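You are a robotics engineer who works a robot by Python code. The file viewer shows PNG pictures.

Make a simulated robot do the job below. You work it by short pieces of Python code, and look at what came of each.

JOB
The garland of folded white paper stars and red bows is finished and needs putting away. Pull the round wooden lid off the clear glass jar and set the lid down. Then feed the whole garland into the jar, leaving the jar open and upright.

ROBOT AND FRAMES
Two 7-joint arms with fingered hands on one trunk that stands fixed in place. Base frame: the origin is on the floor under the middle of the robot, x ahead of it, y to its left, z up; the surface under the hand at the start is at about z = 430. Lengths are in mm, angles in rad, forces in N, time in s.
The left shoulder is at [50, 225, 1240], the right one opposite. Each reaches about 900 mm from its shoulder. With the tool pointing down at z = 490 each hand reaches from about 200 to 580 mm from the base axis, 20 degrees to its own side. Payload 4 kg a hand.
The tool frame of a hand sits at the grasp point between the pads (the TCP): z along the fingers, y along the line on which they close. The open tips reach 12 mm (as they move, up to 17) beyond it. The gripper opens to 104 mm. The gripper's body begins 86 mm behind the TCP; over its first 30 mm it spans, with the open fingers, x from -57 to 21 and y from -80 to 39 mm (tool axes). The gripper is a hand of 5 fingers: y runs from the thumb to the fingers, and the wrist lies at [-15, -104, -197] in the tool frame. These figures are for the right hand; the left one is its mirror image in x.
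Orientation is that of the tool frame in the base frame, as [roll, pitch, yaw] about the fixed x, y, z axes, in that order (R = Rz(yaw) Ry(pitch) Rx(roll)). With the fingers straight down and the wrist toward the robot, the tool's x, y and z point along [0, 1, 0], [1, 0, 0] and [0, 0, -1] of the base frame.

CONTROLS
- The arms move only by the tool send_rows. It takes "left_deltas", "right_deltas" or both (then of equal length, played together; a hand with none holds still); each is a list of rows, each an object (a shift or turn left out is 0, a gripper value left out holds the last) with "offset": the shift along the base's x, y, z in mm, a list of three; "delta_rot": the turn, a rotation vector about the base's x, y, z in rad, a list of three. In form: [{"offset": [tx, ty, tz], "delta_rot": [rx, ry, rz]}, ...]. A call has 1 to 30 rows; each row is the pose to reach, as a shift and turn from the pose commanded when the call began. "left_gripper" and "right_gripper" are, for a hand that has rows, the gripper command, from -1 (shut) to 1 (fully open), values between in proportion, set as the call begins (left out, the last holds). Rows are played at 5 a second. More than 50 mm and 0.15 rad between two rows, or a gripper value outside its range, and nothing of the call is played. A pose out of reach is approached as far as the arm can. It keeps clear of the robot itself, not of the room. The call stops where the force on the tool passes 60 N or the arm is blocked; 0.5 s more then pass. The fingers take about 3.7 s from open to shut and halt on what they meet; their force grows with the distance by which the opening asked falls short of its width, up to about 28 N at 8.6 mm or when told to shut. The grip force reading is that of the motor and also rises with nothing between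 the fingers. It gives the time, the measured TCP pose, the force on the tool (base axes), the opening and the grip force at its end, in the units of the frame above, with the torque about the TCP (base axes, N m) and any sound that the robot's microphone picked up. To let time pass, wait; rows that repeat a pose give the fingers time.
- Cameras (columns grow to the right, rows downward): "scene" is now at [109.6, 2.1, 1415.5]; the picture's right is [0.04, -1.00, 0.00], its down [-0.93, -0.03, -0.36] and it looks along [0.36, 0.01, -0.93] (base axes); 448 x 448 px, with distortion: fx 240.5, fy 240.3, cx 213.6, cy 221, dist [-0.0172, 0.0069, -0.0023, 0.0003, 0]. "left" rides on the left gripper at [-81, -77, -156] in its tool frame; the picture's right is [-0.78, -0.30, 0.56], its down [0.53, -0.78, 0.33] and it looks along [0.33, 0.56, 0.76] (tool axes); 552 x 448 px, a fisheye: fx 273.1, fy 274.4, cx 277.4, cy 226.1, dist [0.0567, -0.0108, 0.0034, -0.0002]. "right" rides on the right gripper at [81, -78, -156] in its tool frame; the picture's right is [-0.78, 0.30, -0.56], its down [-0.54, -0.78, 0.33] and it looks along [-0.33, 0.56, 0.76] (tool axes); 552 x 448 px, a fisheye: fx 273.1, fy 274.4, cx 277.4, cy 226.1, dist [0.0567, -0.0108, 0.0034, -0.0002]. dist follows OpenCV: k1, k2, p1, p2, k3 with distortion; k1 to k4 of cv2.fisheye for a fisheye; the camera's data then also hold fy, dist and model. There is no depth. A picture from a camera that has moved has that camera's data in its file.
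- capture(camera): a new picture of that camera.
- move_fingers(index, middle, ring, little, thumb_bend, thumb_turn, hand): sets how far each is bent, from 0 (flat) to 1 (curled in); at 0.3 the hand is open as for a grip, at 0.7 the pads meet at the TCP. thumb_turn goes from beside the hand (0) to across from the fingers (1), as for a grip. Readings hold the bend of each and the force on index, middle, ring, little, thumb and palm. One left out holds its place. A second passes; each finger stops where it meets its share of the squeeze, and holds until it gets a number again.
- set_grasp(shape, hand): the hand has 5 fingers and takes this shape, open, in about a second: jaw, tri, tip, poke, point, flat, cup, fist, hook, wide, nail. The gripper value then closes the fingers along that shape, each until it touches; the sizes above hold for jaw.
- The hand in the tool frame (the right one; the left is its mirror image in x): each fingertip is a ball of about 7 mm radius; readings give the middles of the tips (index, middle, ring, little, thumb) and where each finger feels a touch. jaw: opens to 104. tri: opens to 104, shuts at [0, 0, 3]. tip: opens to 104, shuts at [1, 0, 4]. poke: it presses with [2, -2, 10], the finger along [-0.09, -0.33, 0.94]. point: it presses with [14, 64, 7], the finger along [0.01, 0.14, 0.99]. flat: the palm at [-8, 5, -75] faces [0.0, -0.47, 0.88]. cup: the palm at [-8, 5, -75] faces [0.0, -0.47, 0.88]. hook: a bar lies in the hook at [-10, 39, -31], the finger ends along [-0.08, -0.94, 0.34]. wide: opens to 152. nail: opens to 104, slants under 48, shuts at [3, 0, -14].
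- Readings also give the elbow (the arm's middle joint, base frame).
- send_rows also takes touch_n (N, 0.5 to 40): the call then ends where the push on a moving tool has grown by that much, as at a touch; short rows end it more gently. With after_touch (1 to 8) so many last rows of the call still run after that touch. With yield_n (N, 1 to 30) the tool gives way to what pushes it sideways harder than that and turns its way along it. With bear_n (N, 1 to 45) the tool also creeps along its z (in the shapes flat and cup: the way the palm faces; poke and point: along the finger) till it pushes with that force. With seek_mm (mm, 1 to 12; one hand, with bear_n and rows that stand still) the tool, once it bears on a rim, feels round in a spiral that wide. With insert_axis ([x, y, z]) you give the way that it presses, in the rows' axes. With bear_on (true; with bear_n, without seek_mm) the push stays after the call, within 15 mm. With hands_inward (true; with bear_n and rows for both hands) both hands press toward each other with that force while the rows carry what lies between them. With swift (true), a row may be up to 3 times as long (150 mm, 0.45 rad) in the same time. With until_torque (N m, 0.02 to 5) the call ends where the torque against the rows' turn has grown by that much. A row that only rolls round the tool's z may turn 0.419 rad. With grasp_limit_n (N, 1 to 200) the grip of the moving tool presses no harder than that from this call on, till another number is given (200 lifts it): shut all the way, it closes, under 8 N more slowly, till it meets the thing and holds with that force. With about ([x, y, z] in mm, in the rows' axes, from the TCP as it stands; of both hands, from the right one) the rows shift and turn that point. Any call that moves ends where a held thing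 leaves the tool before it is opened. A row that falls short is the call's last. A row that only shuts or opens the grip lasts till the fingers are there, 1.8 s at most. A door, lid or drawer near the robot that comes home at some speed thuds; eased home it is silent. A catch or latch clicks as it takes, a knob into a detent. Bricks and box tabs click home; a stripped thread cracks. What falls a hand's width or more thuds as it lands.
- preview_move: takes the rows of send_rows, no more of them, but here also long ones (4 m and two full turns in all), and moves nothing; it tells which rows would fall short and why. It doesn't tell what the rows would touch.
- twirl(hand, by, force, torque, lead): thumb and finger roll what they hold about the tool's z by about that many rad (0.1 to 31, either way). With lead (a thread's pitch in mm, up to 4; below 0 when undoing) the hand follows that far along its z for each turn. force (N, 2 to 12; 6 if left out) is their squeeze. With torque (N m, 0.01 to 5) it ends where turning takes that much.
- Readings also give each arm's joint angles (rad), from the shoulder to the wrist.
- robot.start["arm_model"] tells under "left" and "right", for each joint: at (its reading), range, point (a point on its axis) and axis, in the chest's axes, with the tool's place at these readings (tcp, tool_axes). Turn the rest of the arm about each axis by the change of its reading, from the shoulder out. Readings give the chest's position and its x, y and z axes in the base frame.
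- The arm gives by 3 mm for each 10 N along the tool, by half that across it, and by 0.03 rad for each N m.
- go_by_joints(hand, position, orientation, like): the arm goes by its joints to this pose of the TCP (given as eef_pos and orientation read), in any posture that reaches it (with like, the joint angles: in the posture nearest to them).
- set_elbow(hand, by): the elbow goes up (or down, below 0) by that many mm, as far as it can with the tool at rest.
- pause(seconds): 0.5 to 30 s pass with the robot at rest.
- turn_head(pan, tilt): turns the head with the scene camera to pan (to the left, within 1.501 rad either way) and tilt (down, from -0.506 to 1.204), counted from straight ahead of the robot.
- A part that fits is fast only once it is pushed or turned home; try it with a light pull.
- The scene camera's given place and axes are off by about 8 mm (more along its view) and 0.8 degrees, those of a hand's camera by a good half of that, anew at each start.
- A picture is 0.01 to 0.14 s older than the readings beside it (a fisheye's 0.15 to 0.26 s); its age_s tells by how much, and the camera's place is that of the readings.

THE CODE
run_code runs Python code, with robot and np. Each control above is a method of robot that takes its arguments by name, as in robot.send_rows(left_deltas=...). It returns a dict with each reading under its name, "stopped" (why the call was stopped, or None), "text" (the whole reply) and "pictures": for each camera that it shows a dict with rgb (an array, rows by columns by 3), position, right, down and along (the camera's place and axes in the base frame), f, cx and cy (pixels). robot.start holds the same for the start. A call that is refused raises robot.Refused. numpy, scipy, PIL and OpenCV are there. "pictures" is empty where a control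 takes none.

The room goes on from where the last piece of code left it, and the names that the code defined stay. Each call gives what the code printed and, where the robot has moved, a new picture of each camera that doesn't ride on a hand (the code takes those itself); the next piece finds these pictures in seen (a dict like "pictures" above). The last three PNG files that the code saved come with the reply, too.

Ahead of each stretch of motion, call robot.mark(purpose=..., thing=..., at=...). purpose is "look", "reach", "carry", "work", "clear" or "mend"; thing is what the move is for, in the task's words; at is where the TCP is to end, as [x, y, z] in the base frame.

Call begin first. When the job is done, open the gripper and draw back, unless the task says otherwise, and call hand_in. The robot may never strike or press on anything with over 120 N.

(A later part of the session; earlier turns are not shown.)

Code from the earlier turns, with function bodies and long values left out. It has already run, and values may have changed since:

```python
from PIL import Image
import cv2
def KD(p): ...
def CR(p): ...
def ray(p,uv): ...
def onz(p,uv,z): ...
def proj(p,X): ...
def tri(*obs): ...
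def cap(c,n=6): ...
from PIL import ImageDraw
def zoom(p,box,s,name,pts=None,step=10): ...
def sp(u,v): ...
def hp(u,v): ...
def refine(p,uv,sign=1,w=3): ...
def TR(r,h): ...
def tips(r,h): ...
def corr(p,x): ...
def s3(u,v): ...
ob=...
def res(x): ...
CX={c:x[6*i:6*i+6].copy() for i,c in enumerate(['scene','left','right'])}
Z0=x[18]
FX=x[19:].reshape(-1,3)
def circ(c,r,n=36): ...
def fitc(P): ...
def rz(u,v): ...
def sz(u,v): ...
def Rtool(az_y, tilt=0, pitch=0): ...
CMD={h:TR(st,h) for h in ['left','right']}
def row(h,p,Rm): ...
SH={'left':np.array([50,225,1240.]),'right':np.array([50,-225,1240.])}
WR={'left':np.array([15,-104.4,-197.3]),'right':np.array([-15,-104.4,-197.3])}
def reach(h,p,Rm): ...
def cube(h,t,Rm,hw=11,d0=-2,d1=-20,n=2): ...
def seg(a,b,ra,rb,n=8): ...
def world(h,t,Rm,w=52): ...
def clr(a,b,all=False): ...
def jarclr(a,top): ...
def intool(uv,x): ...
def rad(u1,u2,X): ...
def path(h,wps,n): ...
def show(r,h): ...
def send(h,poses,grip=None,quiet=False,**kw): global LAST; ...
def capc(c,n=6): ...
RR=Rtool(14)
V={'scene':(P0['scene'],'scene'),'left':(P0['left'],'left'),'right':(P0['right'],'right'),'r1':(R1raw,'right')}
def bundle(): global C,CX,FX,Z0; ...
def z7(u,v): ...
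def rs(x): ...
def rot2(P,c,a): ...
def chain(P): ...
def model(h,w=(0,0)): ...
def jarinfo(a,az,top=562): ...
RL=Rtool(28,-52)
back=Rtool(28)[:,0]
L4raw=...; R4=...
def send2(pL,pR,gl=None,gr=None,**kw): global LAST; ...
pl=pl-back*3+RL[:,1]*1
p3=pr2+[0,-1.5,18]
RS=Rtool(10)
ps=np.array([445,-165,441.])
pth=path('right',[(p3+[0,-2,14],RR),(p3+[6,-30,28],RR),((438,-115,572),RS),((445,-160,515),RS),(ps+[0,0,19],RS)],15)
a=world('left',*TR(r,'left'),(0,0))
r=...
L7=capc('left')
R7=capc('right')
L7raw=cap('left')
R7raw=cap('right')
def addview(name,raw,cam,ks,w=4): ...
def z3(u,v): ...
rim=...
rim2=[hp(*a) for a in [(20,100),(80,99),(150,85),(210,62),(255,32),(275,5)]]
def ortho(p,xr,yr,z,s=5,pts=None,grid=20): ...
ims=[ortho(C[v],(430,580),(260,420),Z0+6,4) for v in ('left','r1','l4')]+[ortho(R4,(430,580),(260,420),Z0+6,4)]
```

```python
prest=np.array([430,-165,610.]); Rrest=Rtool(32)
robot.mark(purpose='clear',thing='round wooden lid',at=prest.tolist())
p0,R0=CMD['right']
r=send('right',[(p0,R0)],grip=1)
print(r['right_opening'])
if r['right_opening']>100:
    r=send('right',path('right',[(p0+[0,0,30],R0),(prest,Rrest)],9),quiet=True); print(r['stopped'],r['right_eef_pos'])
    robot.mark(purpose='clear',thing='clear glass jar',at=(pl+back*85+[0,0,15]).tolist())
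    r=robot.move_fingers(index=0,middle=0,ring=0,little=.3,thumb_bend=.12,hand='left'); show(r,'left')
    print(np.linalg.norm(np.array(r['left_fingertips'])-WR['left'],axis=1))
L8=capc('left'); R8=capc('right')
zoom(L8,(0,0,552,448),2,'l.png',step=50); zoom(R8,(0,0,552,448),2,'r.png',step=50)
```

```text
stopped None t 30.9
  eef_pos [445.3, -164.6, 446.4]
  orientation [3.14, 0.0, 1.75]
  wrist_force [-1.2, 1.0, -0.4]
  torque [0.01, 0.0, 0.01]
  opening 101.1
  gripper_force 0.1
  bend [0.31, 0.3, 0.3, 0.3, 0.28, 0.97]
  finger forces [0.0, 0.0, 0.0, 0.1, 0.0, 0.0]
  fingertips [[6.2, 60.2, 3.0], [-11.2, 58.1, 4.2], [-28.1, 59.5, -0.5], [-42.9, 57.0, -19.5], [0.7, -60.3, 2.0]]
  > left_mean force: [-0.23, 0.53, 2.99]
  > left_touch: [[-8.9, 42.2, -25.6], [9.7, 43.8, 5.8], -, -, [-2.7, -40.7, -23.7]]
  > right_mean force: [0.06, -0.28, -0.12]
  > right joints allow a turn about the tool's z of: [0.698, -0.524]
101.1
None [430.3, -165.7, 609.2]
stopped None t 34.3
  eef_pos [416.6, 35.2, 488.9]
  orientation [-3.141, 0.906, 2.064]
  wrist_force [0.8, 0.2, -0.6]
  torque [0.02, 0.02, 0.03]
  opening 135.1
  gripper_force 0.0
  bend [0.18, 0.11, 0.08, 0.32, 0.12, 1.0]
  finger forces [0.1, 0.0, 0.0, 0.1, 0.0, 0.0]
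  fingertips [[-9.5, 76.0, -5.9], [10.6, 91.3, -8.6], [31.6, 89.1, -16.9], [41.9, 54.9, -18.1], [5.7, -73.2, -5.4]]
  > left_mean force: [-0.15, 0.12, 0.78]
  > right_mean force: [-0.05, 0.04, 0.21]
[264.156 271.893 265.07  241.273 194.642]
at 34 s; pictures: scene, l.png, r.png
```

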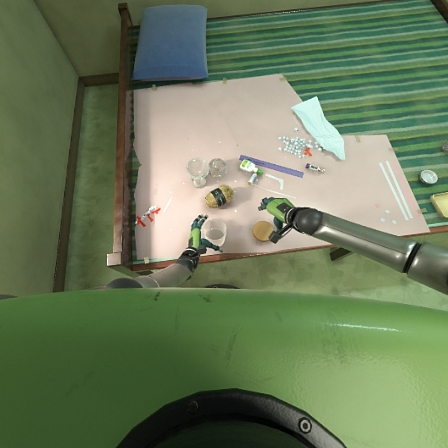

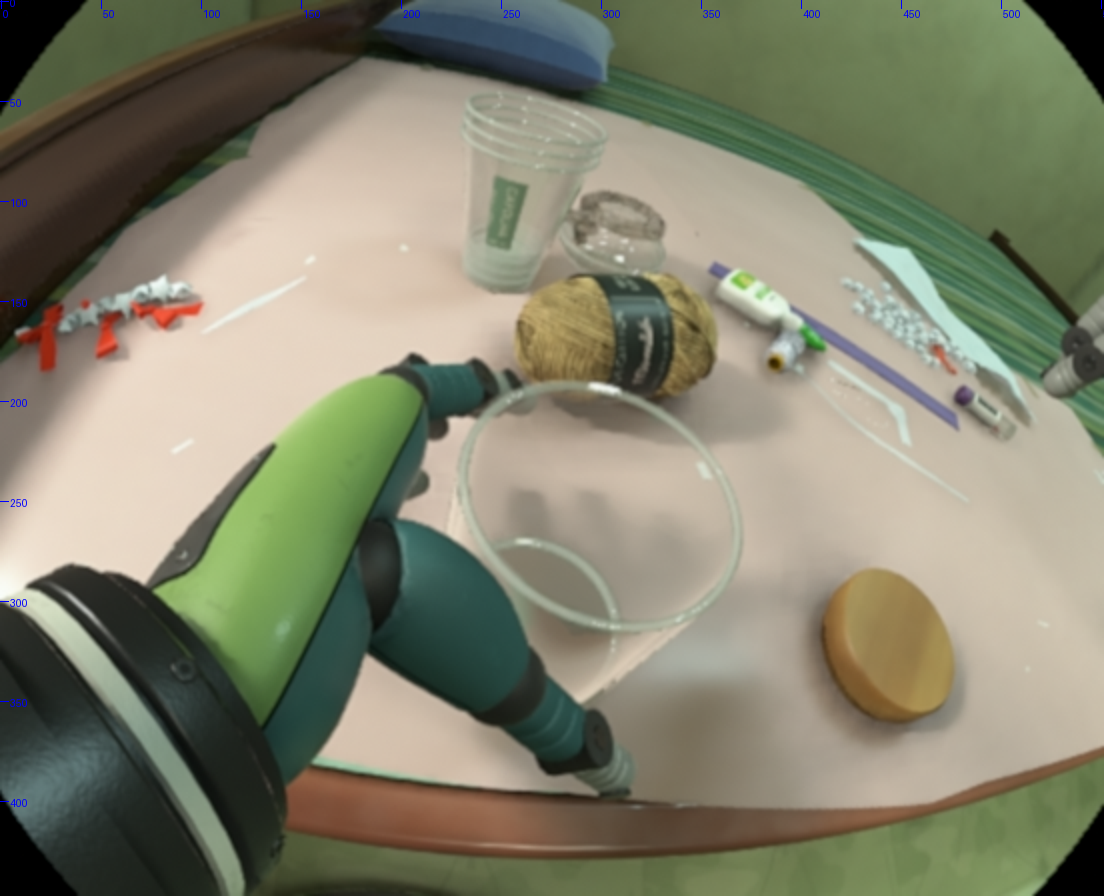

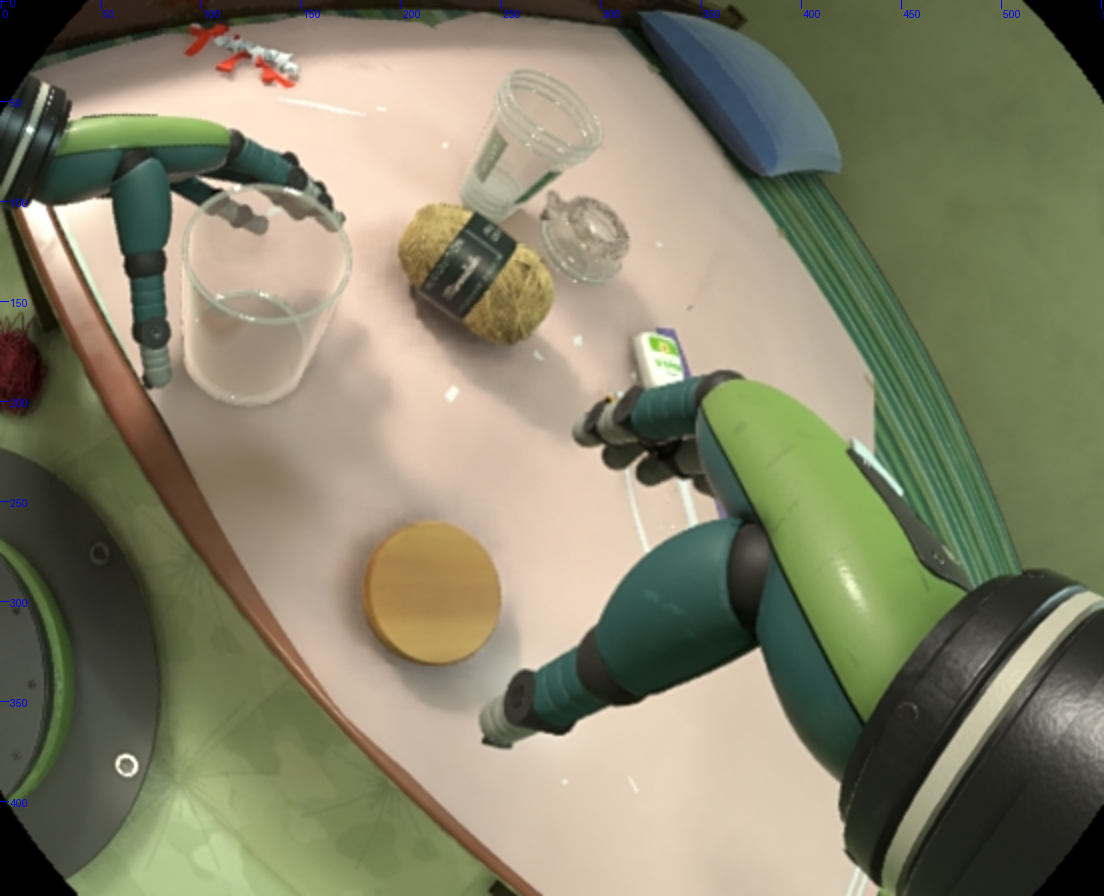

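```python
RG=Rtool(24,0,15)
tipm=np.array([10,100,-14.])
hov=np.array([518,346,478.])-RG@tipm
print(hov,reach('left',hov,RG))
pth=path('left',[(pl+back*45+[0,0,5],RL),(pl+back*95+[15,0,18],Rtool(27,-42,3)),((395,235,515),Rtool(25,-14,11)),(hov,RG)],18)
J2=np.array([416,32.])
def jd(a):
    A=a[0]; dr=np.linalg.norm(A[:,:2]-J2,axis=1)-45; dz=A[:,2]-534
    return round(float((np.where((dr>0)&(dz>0),np.hypot(dr,dz),np.maximum(dr,dz))-A[:,3]).min()))
def hb(a):
    A=a[0]; dy=(388+(A[:,0]-394)*.165-A[:,1]); dz=A[:,2]-545
    return round(float((np.where(dz>0,np.hypot(np.maximum(dy,0),dz),dy)-A[:,3]).min()))
print([(jd(world('left',p,Rm,(20,8))),hb(world('left',p,Rm,(25,8)))) for p,Rm in pth])
pv=robot.preview_move(left_deltas=[row('left',*q) for q in pth])['text']; print(pv)
if pv.startswith('every'):
    robot.mark(purpose='reach',thing='garland',at=(hov+[8,4,-40]).tolist())
    r=send('left',pth)
    print(np.linalg.norm(np.array(r['left_fingertips'])-WR['left'],axis=1)); print(tips(r,'left'))
    L9raw=cap('left'); L9=corr(L9raw,CX['left']); r9=r
    zoom(L9,(0,0,552,448),2,'l.png',tips(r,'left'),step=50); ortho(L9,(420,600),(240,430),Z0+6,6).save('o.png')
```

```text
[430.515 296.103 490.359] 628.8
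[(13, 187), (20, 176), (29, 163), (37, 151), (46, 146), (57, 143), (67, 142), (79, 138), (92, 125), (105, 112), (119, 97), (133, 83), (147, 70), (158, 58), (168, 48), (176, 39), (174, 32), (172, 27)]
every row is in reach
left fingertips at the last pose, as now bent (base frame): [[503.0, 318.0, 477.0], [509.0, 342.0, 476.0], [500.0, 362.0, 484.0], [466.0, 358.0, 494.0], [365.0, 272.0, 515.0]]
stopped None t 38.3
  eef_pos [431.4, 295.5, 491.8]
  orientation [-2.878, 0.0, 1.988]
  wrist_force [0.9, -0.3, 0.4]
  torque [-0.01, -0.02, -0.02]
  opening 155.9
  gripper_force 0.1
  bend [0.0, 0.0, 0.0, 0.3, 0.16, 1.0]
  finger forces [0.1, 0.1, 0.1, 0.0, 0.0, 0.0]
  fingertips [[-10.3, 96.2, -23.6], [10.8, 107.8, -20.6], [33.2, 97.6, -23.6], [42.7, 57.3, -19.1], [5.7, -73.2, -5.4]]
  > left joints allow a turn about the tool's z of: [0.524, -1.047]
[266.556 276.169 267.034 242.218 194.642]
[[526.106 326.209 489.52 ]
 [527.08  349.721 483.601]
 [509.715 366.526 489.155]
 [469.223 358.97  495.311]
 [365.767 272.645 516.086]]
at 38 s; pictures: scene, l.png, o.png
```

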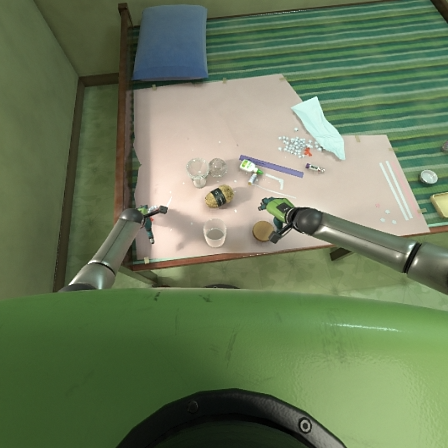

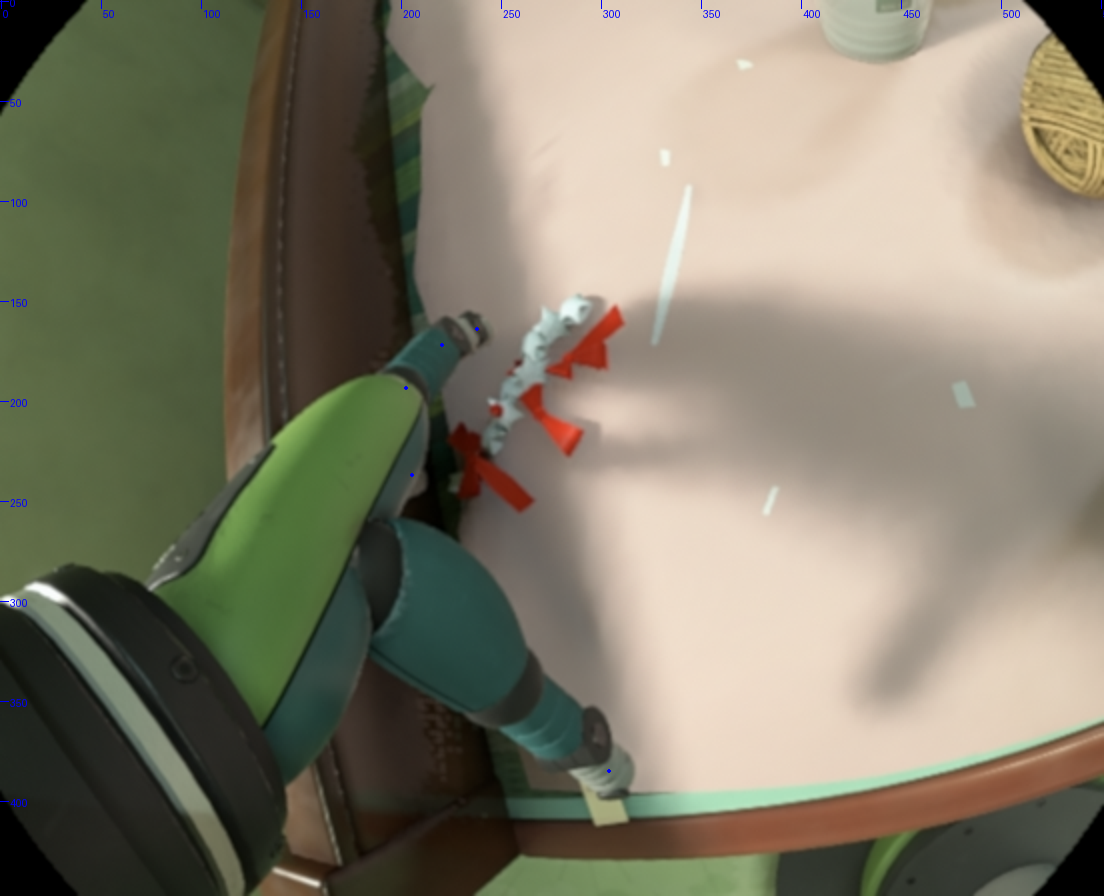

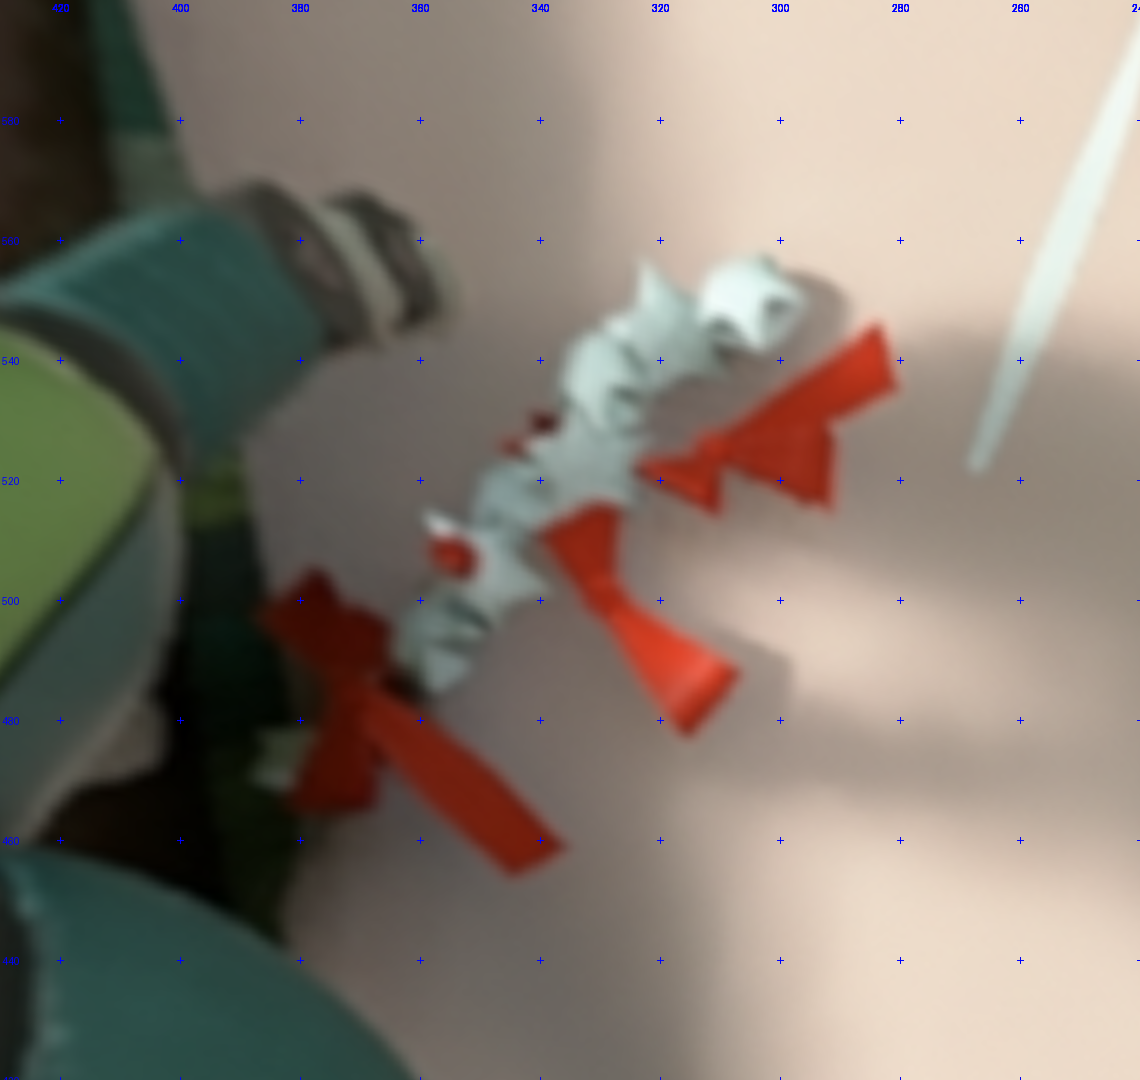

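```python
for k in (8,9): ob[k].pop('l7',None)
addview('l9',L9raw,'left',[(6,hp(665,157)),(3,hp(744,65)),(4,hp(963,394)),(5,hp(770,501))],9)
ZPRI=(429,3)
bundle()
def oz(u,v): return proj(L9,[600-v/6,430-u/6,434.26])
pairs={'A':((396.5,328),oz(745,300)),'B':((391.5,334),oz(665,335)),'C':((388,340),oz(600,378)),'D':((390,347.5),oz(590,460)),'E':((385,353.5),oz(512,500)),'dot':((384.5,361.3),oz(452,556)),'G':((383.5,368),oz(440,645)),'bow1':((378.5,375),oz(360,700)),'wing1':((372,370),oz(300,605)),'tail1':((398.7,383.8),oz(538,860)),'knot2':((395.5,358),oz(607,602)),'wing2':((408.5,363.3),oz(712,703)),'knot3':((400.5,341),oz(712,452)),'tail3':((410,325.5),oz(888,357)),'H':((375,383.5),oz(280,760))}
for k,(a,b) in pairs.items(): print(k,tri((C['left'],a),(C['l9'],b)))
def zl4(u,v): return (40+u/10-.5,125+v/10-.5)
for k,u in {'A':(945,215),'B':(845,205),'C':(755,222),'D':(670,275),'E':(585,278),'dot':(487,275),'G':(400,367),'bow1':(285,385),'wing1':(295,300),'tail1':(315,603),'knot2':(600,405),'wing2':(635,520),'tail3':(1070,312)}.items():
    print(k,tri((C['left'],pairs[k][0]),(C['l9'],pairs[k][1]),(C['l4'],zl4(*u))))
zoom(C['l9'],(210,135,330,265),8,'l.png')
```

```text
l9 6 [332.185  78.194] [-1.413  1.728] 36
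l9 3 [371.566  31.735] [-1.053  2.072] 38
l9 4 [481.274 197.532] [-3.825  2.694] 20
l9 5 [384.907 249.54 ] [-4.08  0.54] 35
[[-0.496  4.771  8.456  0.002 -0.023  0.005]
 [ 1.118 -1.975 -5.854  0.    -0.001  0.002]
 [-5.006 -3.056 -7.747 -0.003  0.002 -0.006]] 429.36874258968385 29.930773483307927 1.2697471302526868
A (array([548.3, 304.4, 438.1]), [0.8, 0.8])
B (array([542.2, 317.2, 438.8]), [0.6, 0.6])
C (array([534.8, 327.4, 439.6]), [0.4, 0.4])
D (array([521.1, 329.1, 439.6]), [0.6, 0.6])
E (array([514.6, 341.9, 439.5]), [0.4, 0.4])
dot (array([502.2, 345.7, 449.1]), [0.5, 0.5])
G (array([491.3, 355. , 437.4]), [0.2, 0.2])
bow1 (array([482.5, 368.7, 436.6]), [0.1, 0.1])
wing1 (array([496.1, 374.5, 442.9]), [0.6, 0.6])
tail1 (array([455. , 339.8, 436.1]), [1.0, 1.0])
knot2 (array([499.4, 328.6, 434.5]), [0.1, 0.1])
wing2 (array([481.7, 310.2, 436.6]), [0.4, 0.4])
knot3 (array([523.2, 308.1, 439.5]), [0.6, 0.6])
tail3 (array([541.6, 281.8, 432.7]), [0.1, 0.1])
H (array([471.1, 378.7, 441.6]), [0.6, 0.6])
A (array([548.7, 305.2, 435.6]), [0.7, 1.2, 0.5])
B (array([542.4, 317.6, 437.5]), [0.6, 0.7, 0.2])
C (array([535.3, 328.2, 436.7]), [0.6, 0.9, 0.5])
D (array([521.2, 330.6, 436.8]), [0.6, 1.4, 1.3])
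E (array([515.1, 342.5, 437. ]), [0.7, 0.8, 0.7])
dot (array([502.6, 347.1, 445.1]), [0.8, 1.3, 0.7])
G (array([491.4, 355.6, 435.6]), [0.4, 0.6, 0.4])
bow1 (array([482.7, 369.1, 435.2]), [0.2, 0.6, 0.7])
wing1 (array([496.3, 377. , 437.7]), [1.0, 1.8, 1.0])
tail1 (array([454.9, 341.1, 431.9]), [1.3, 1.3, 0.8])
knot2 (array([499.8, 329.4, 431.4]), [0.5, 0.8, 0.6])
wing2 (array([482. , 310.9, 432.7]), [0.9, 0.9, 0.8])
tail3 (array([542. , 282.1, 430.9]), [0.3, 0.5, 0.3])
at 38 s; pictures: l.png
```

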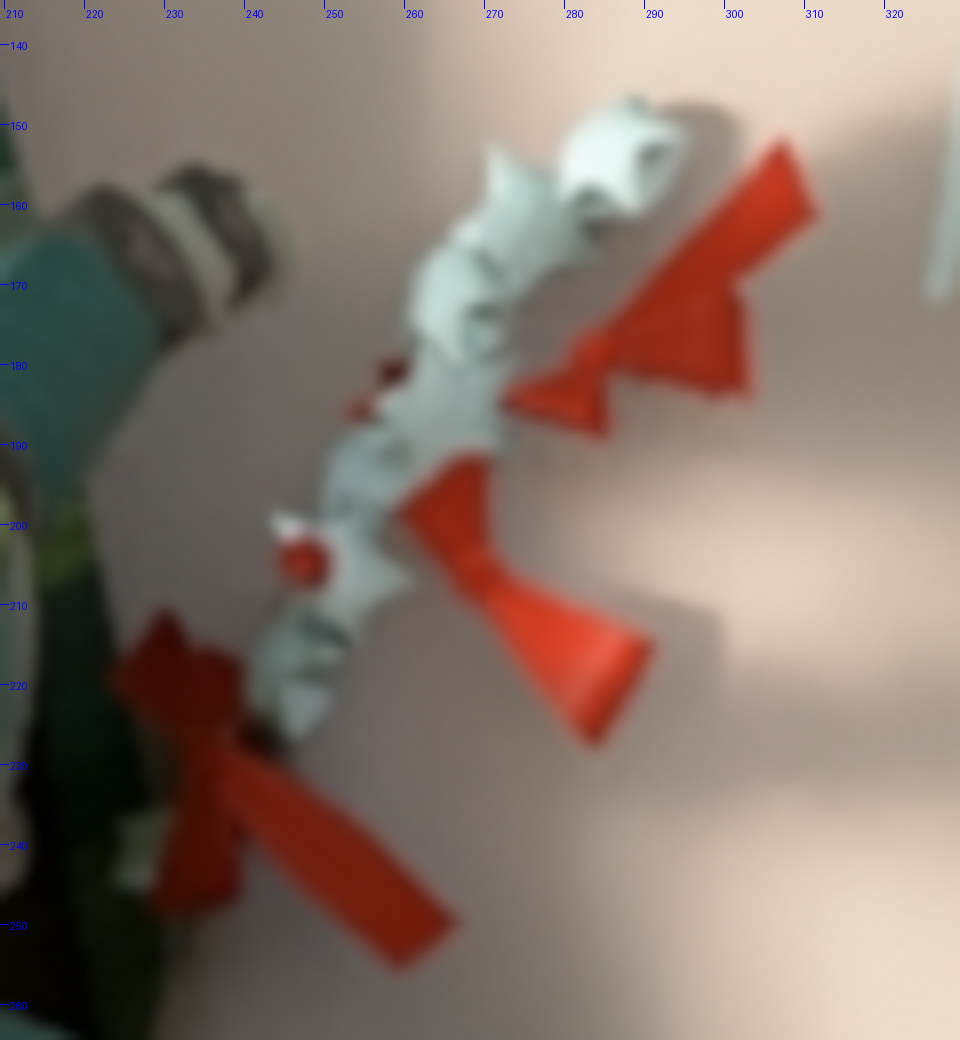

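```python
from scipy.optimize import minimize
G=np.array([(548.5,305,437.5,8.5),(542.4,317.5,437.5,8.5),(535,328,437.5,8.5),(521,330,437.5,8.5),(515,342,437.5,8.5),(503,347,437.5,8.5),(502.5,347,447,4),(491,355.5,437.5,8.5),(482.5,369,437,7),(496,376,438,7),(471,379,437.5,8),(468,370,437,6)])
def hand_flat(little):
    A,N=model('left'); N=np.array(N); keep=np.isin(N,['wrist','palm','mount','cam'])
    T=np.array(r9['left_fingertips']); T[3]=little
    K=[(-10,26,-77),(10,28,-76),(29,26,-77),(47,20,-80),(-6,-30,-75)]
    parts=[A[keep]]+[seg(K[i],T[i],9.5,7.3,14) for i in range(5)]
    return np.concatenate(parts),list(N[keep])+sum([[n]*14 for n in ['index','middle','ring','little','thumb']],[]),T
def pose6(x,T): Rm=Rtool(*x[3:6]); return x[:3]-Rm@T[1],Rm
def ev(x,H):
    A,N,T=H; t,Rm=pose6(x,T); W=A.copy(); W[:,:3]=t+A[:,:3]@Rm.T
    D=np.linalg.norm(W[:,None,:3]-G[None,:,:3],axis=2)-W[:,None,3]-G[None,:,3]
    N=np.array(N); dy=(388+(W[:,0]-394)*.165-W[:,1]); dz=W[:,2]-545
    return np.array([D[N==n].min() for n in ['index','middle','ring','little']]),(np.where(dz>0,np.hypot(np.maximum(dy,0),dz),dy)-W[:,3]).min(),np.linalg.norm(t+Rm@WR['left']-SH['left']),t+T@Rm.T
for little in ([42.7,57.3,-19.1],[50,78,-38]):
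  H=hand_flat(little)
  for hbm in (10,14):
    def cons(v):
        c,h,re,T=ev(v[:6],H); return np.r_[c-v[6],h-hbm,678.5-re,T[:4,2]-438,T[0,0]-540,440-T[1,2],444-T[2,2],449-T[0,2]]
    s=minimize(lambda v:-v[6],[545,355,438,30,-5,18,0],constraints={'type':'ineq','fun':cons},method='SLSQP',options={'maxiter':300})
    print(s.x,s.success); print(*ev(s.x[:6],H))
```

```text
[537.86  366.942 438.866  41.664  -5.739  27.806   7.62 ] True
[ 7.62  14.699  7.62   7.62 ] 21.89291977615103 678.4999999965939 [[544.661 345.97  449.   ]
 [537.86  366.942 438.866]
 [516.857 379.078 444.   ]
 [481.39  362.155 457.794]
 [411.614 257.312 510.008]]
[537.86  366.942 438.866  41.664  -5.739  27.806   7.62 ] True
[ 7.62  14.699  7.62   7.62 ] 21.89292273141923 678.4999999975493 [[544.661 345.97  449.   ]
 [537.86  366.942 438.866]
 [516.857 379.078 444.   ]
 [481.39  362.155 457.794]
 [411.614 257.312 510.008]]
[545.141 370.946 439.756  40.91   -6.665  20.321  12.9  ] True
[12.9   19.385 12.9   12.9  ] 9.999999999910312 678.500000000385 [[550.912 349.266 449.   ]
 [545.141 370.946 439.756]
 [523.646 382.735 443.469]
 [501.064 388.366 461.692]
 [412.5   256.768 488.623]]
[543.787 368.231 439.683  43.201  -6.567  20.952  11.164] True
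[11.164 17.143 11.164 11.164] 13.999999973823446 678.5000004108042 [[550.477 346.849 449.   ]
 [543.787 368.231 439.683]
 [521.887 379.204 443.528]
 [499.271 384.07  461.929]
 [416.12  249.316 490.462]]
at 38 s; pictures: none, as the robot has not moved
```

```python
H=hand_flat([42.7,57.3,-19.1]); T=H[2]
def cons(v):
    c,h,re,T=ev(v[:6],H); return np.r_[c-v[6],h-14,678.8-re,T[:4,2]-436.5,T[0,0]-535,436.6-T[1,2],442-T[2,2],446.5-T[0,2]]
s=minimize(lambda v:-v[6],[537,366,437,41,-5,27,5],constraints={'type':'ineq','fun':cons},method='SLSQP',options={'maxiter':300})
print(s.x,*ev(s.x[:6],H)); xk=s.x[:6].copy()
pk,RK=pose6(xk,T)
pth=path('left',[(pk+[0,0,26],RK),(pk+[0,0,12],RK)],7)
pv=robot.preview_move(left_deltas=[row('left',*q) for q in pth+[(pk,RK)]])['text']; print(pv)
if pv.startswith('every') and s.x[6]>3:
    robot.mark(purpose='reach',thing='garland',at=pk.tolist())
    r=send('left',pth,quiet=True); print(r['stopped'],tips(r,'left'))
    r=send('left',[(pk+[0,0,z],RK) for z in (9,6.5,4.5,3,2,1,0,-1)],touch_n=1.8); print(tips(r,'left'),r['left_joint angles'])
    L10=capc('left'); R10=capc('right')
    zoom(L10,(130,100,380,330),4,'l.png',tips(r,'left'),step=50); zoom(R10,(50,0,200,80),8,'r.png',tips(r,'left'))
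```

```text
[536.734 366.151 436.6    41.712  -5.625  26.558   5.242] [ 5.242 12.172  5.242  5.242] 22.62346337202929 678.8000000000313 [[543.449 345.04  446.5  ]
 [536.734 366.151 436.6  ]
 [515.62  378.144 441.614]
 [480.005 360.901 454.608]
 [409.789 255.039 504.106]]
every row is in reach
left fingertips at the last pose, as now bent (base frame): [[544.0, 345.0, 448.0], [537.0, 367.0, 437.0], [516.0, 378.0, 442.0], [480.0, 361.0, 455.0], [411.0, 254.0, 504.0]]
None [[543.919 345.439 460.581]
 [537.229 366.581 450.731]
 [516.114 378.571 455.749]
 [480.472 361.31  468.645]
 [410.131 255.347 517.745]]
stopped None t 42.1
  eef_pos [463.4, 289.6, 467.4]
  orientation [-2.683, 0.097, 2.296]
  wrist_force [-0.2, -0.6, -0.3]
  torque [0.0, -0.02, -0.02]
  opening 155.9
  gripper_force 0.0
  bend [0.0, 0.0, 0.0, 0.3, 0.16, 1.0]
  finger forces [0.0, 0.1, 0.0, 0.0, 0.1, 0.0]
  fingertips [[-10.3, 96.2, -23.6], [10.8, 107.8, -20.6], [31.8, 97.6, -23.8], [42.7, 57.3, -19.1], [5.7, -73.2, -5.4]]
  > left joints allow a turn about the tool's z of: [0.175, 0.0]
[[543.949 344.52  447.073]
 [537.312 365.688 437.241]
 [517.189 376.738 442.558]
 [480.518 360.496 455.064]
 [409.913 254.595 503.92 ]] [0.463, 0.145, -0.098, 0.298, 0.215, -0.559, 0.602]
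at 42 s; pictures: scene, l.png, r.png
```

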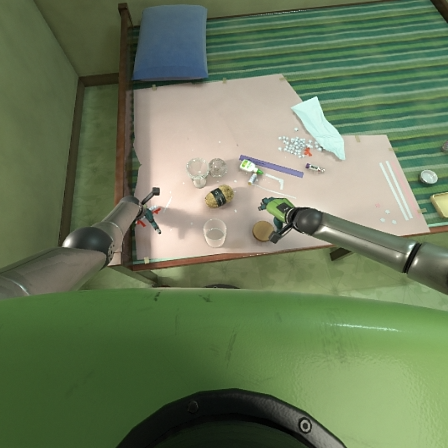

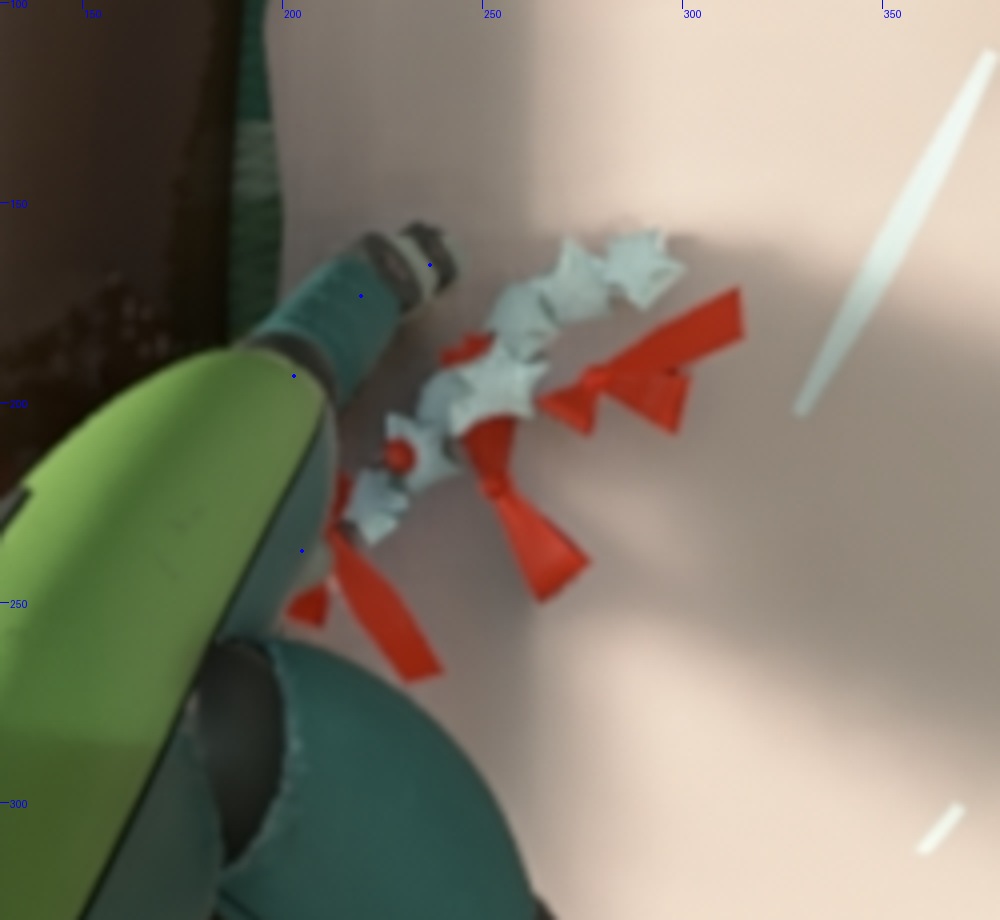

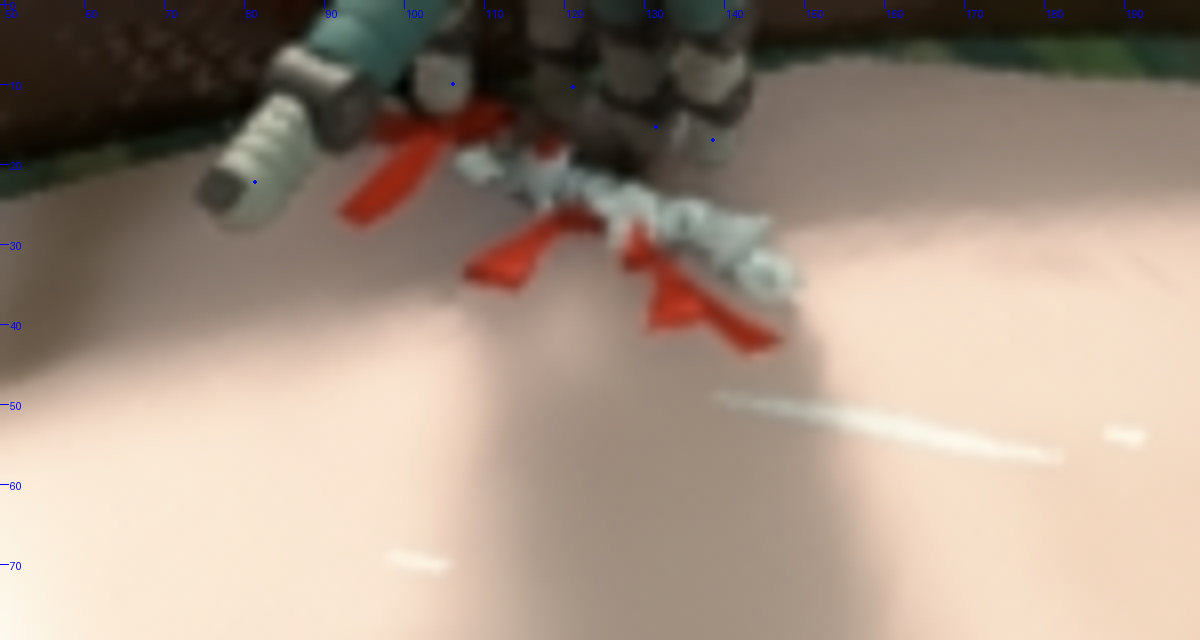

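```python
w1=pose6(np.array([518,354,437.5,37,0,22]),T); w2=pose6(np.array([485,336,437.6,33,1,21]),T); w3=pose6(np.array([418,310,437.6,30,1,21]),T)
pth=path('left',[w1,w2],9)
print([reach('left',*q) for q in pth],ev(np.array([518,354,437.5,37,0,22]),H)[1])
robot.mark(purpose='work',thing='garland',at=w3[0].tolist())
r=send('left',pth); print(tips(r,'left'))
L11=capc('left'); R11=capc('right')
zoom(L11,(130,100,380,330),4,'l.png',tips(r,'left'),step=50); zoom(R11,(30,0,180,80),8,'r.png',tips(r,'left'))
ortho(L11,(380,580),(220,420),Z0+8,5,tips(r,'left')[:3]).save('o.png')
```

```text
[678.8, 677.2, 674.6, 670.9, 666.4, 661.2, 655.9, 651.3, 648.2] 30.963315056307646
stopped None t 44.2
  eef_pos [401.2, 268.2, 458.1]
  orientation [-2.775, -0.021, 2.146]
  wrist_force [-0.1, 0.0, 0.2]
  torque [0.01, 0.0, 0.02]
  opening 156.0
  gripper_force 0.3
  bend [0.0, 0.0, 0.0, 0.3, 0.16, 1.0]
  finger forces [0.1, 0.0, 0.1, 0.1, 0.0, 0.1]
  fingertips [[-11.4, 96.1, -24.5], [10.8, 107.8, -20.6], [32.4, 98.5, -24.5], [42.7, 57.3, -19.1], [5.7, -73.2, -5.4]]
  > left joints allow a turn about the tool's z of: [0.524, -0.698]
[[489.914 312.423 446.289]
 [485.743 336.366 438.923]
 [467.962 350.401 446.349]
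 [428.574 336.893 456.29 ]
 [342.742 236.308 489.492]]
at 44 s; pictures: scene, l.png, r.png, o.png
```

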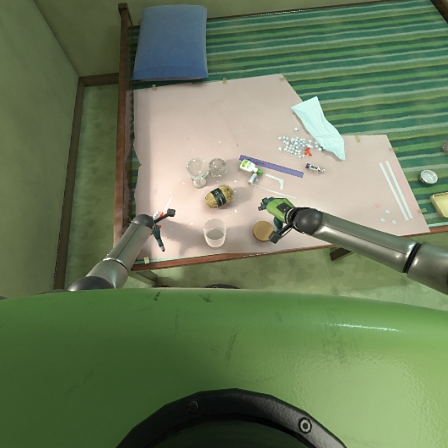

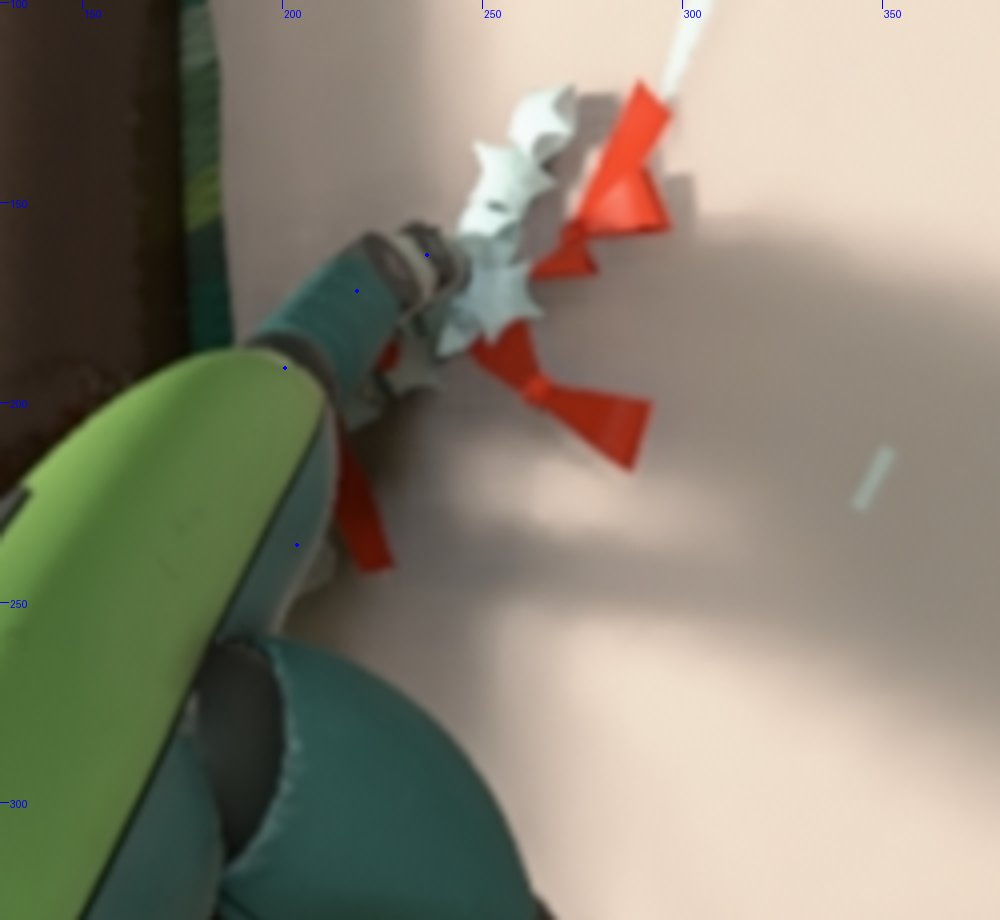

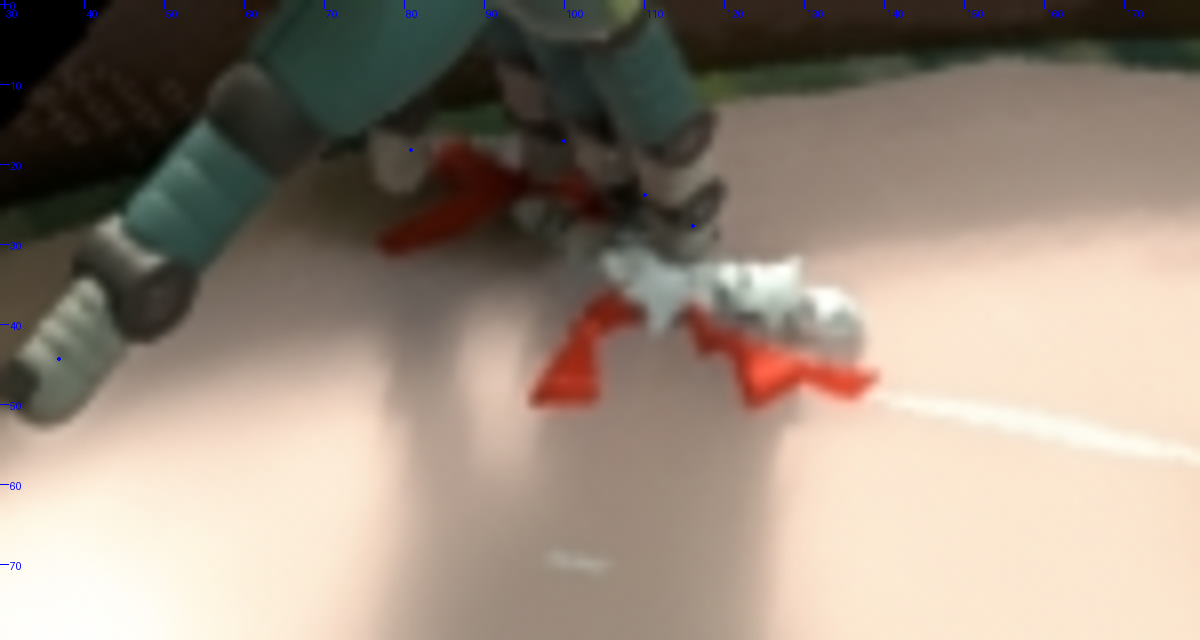

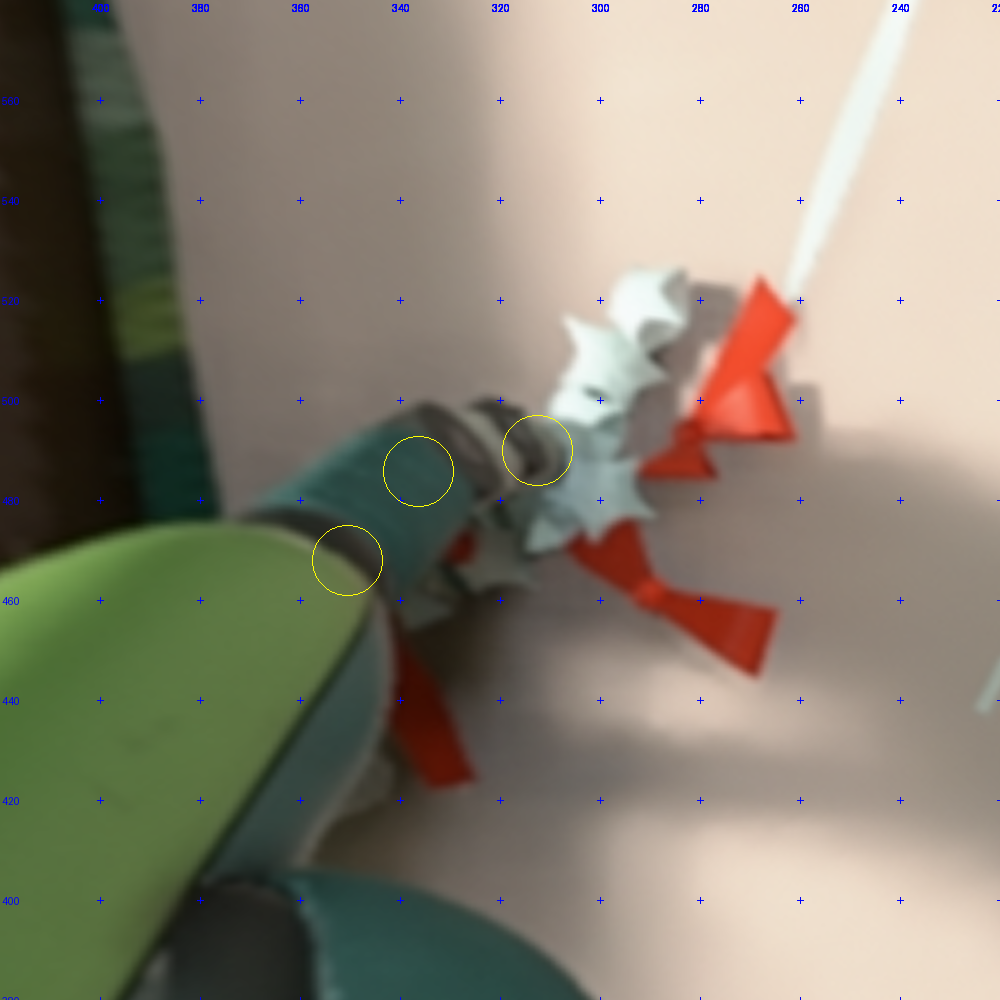

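```python
w2=pose6(np.array([462,314,436.8,39,1,21]),T); w3=pose6(np.array([424,272,436.8,41,1,21]),T)
pth=path('left',[w2,w3],11)
pv=robot.preview_move(left_deltas=[row('left',*q) for q in pth])['text']; print(pv,w3[0])
if pv.startswith('every'):
    robot.mark(purpose='work',thing='garland',at=w3[0].tolist())
    r=send('left',pth); print(tips(r,'left'))
    L12=capc('left'); R12=capc('right'); S12=capc('scene')
    zoom(L12,(130,70,380,300),4,'l.png',tips(r,'left'),step=50); zoom(R12,(20,10,170,100),8,'r.png',tips(r,'left'))
    Image.fromarray(np.hstack([ortho(q,(330,510),(180,350),Z0+8,4,tips(r,'left')[:3]) for q in (L12,R12)])).save('o.png')
```

```text
every row is in reach
left fingertips at the last pose, as now bent (base frame): [[431.0, 249.0, 445.0], [424.0, 272.0, 438.0], [404.0, 283.0, 445.0], [367.0, 265.0, 455.0], [297.0, 152.0, 487.0]] [349.781 192.726 456.009]
stopped None t 47.0
  eef_pos [348.7, 192.5, 456.0]
  orientation [-2.775, -0.024, 2.289]
  wrist_force [0.0, 0.7, -0.3]
  torque [0.0, -0.02, 0.0]
  opening 156.4
  gripper_force 0.0
  bend [0.0, 0.0, 0.0, 0.3, 0.16, 1.0]
  finger forces [0.1, 0.0, 0.1, 0.0, 0.0, 0.0]
  fingertips [[-11.4, 96.1, -24.5], [10.8, 107.8, -20.6], [32.4, 98.5, -24.5], [42.7, 57.3, -19.1], [5.7, -73.2, -5.4]]
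  > left joints allow a turn about the tool's z of: [0.698, -0.873]
[[430.183 248.941 444.156]
 [422.627 272.062 436.857]
 [403.043 283.403 444.347]
 [366.002 264.397 454.318]
 [295.445 152.532 487.407]]
at 47 s; pictures: scene, l.png, r.png, o.png
```

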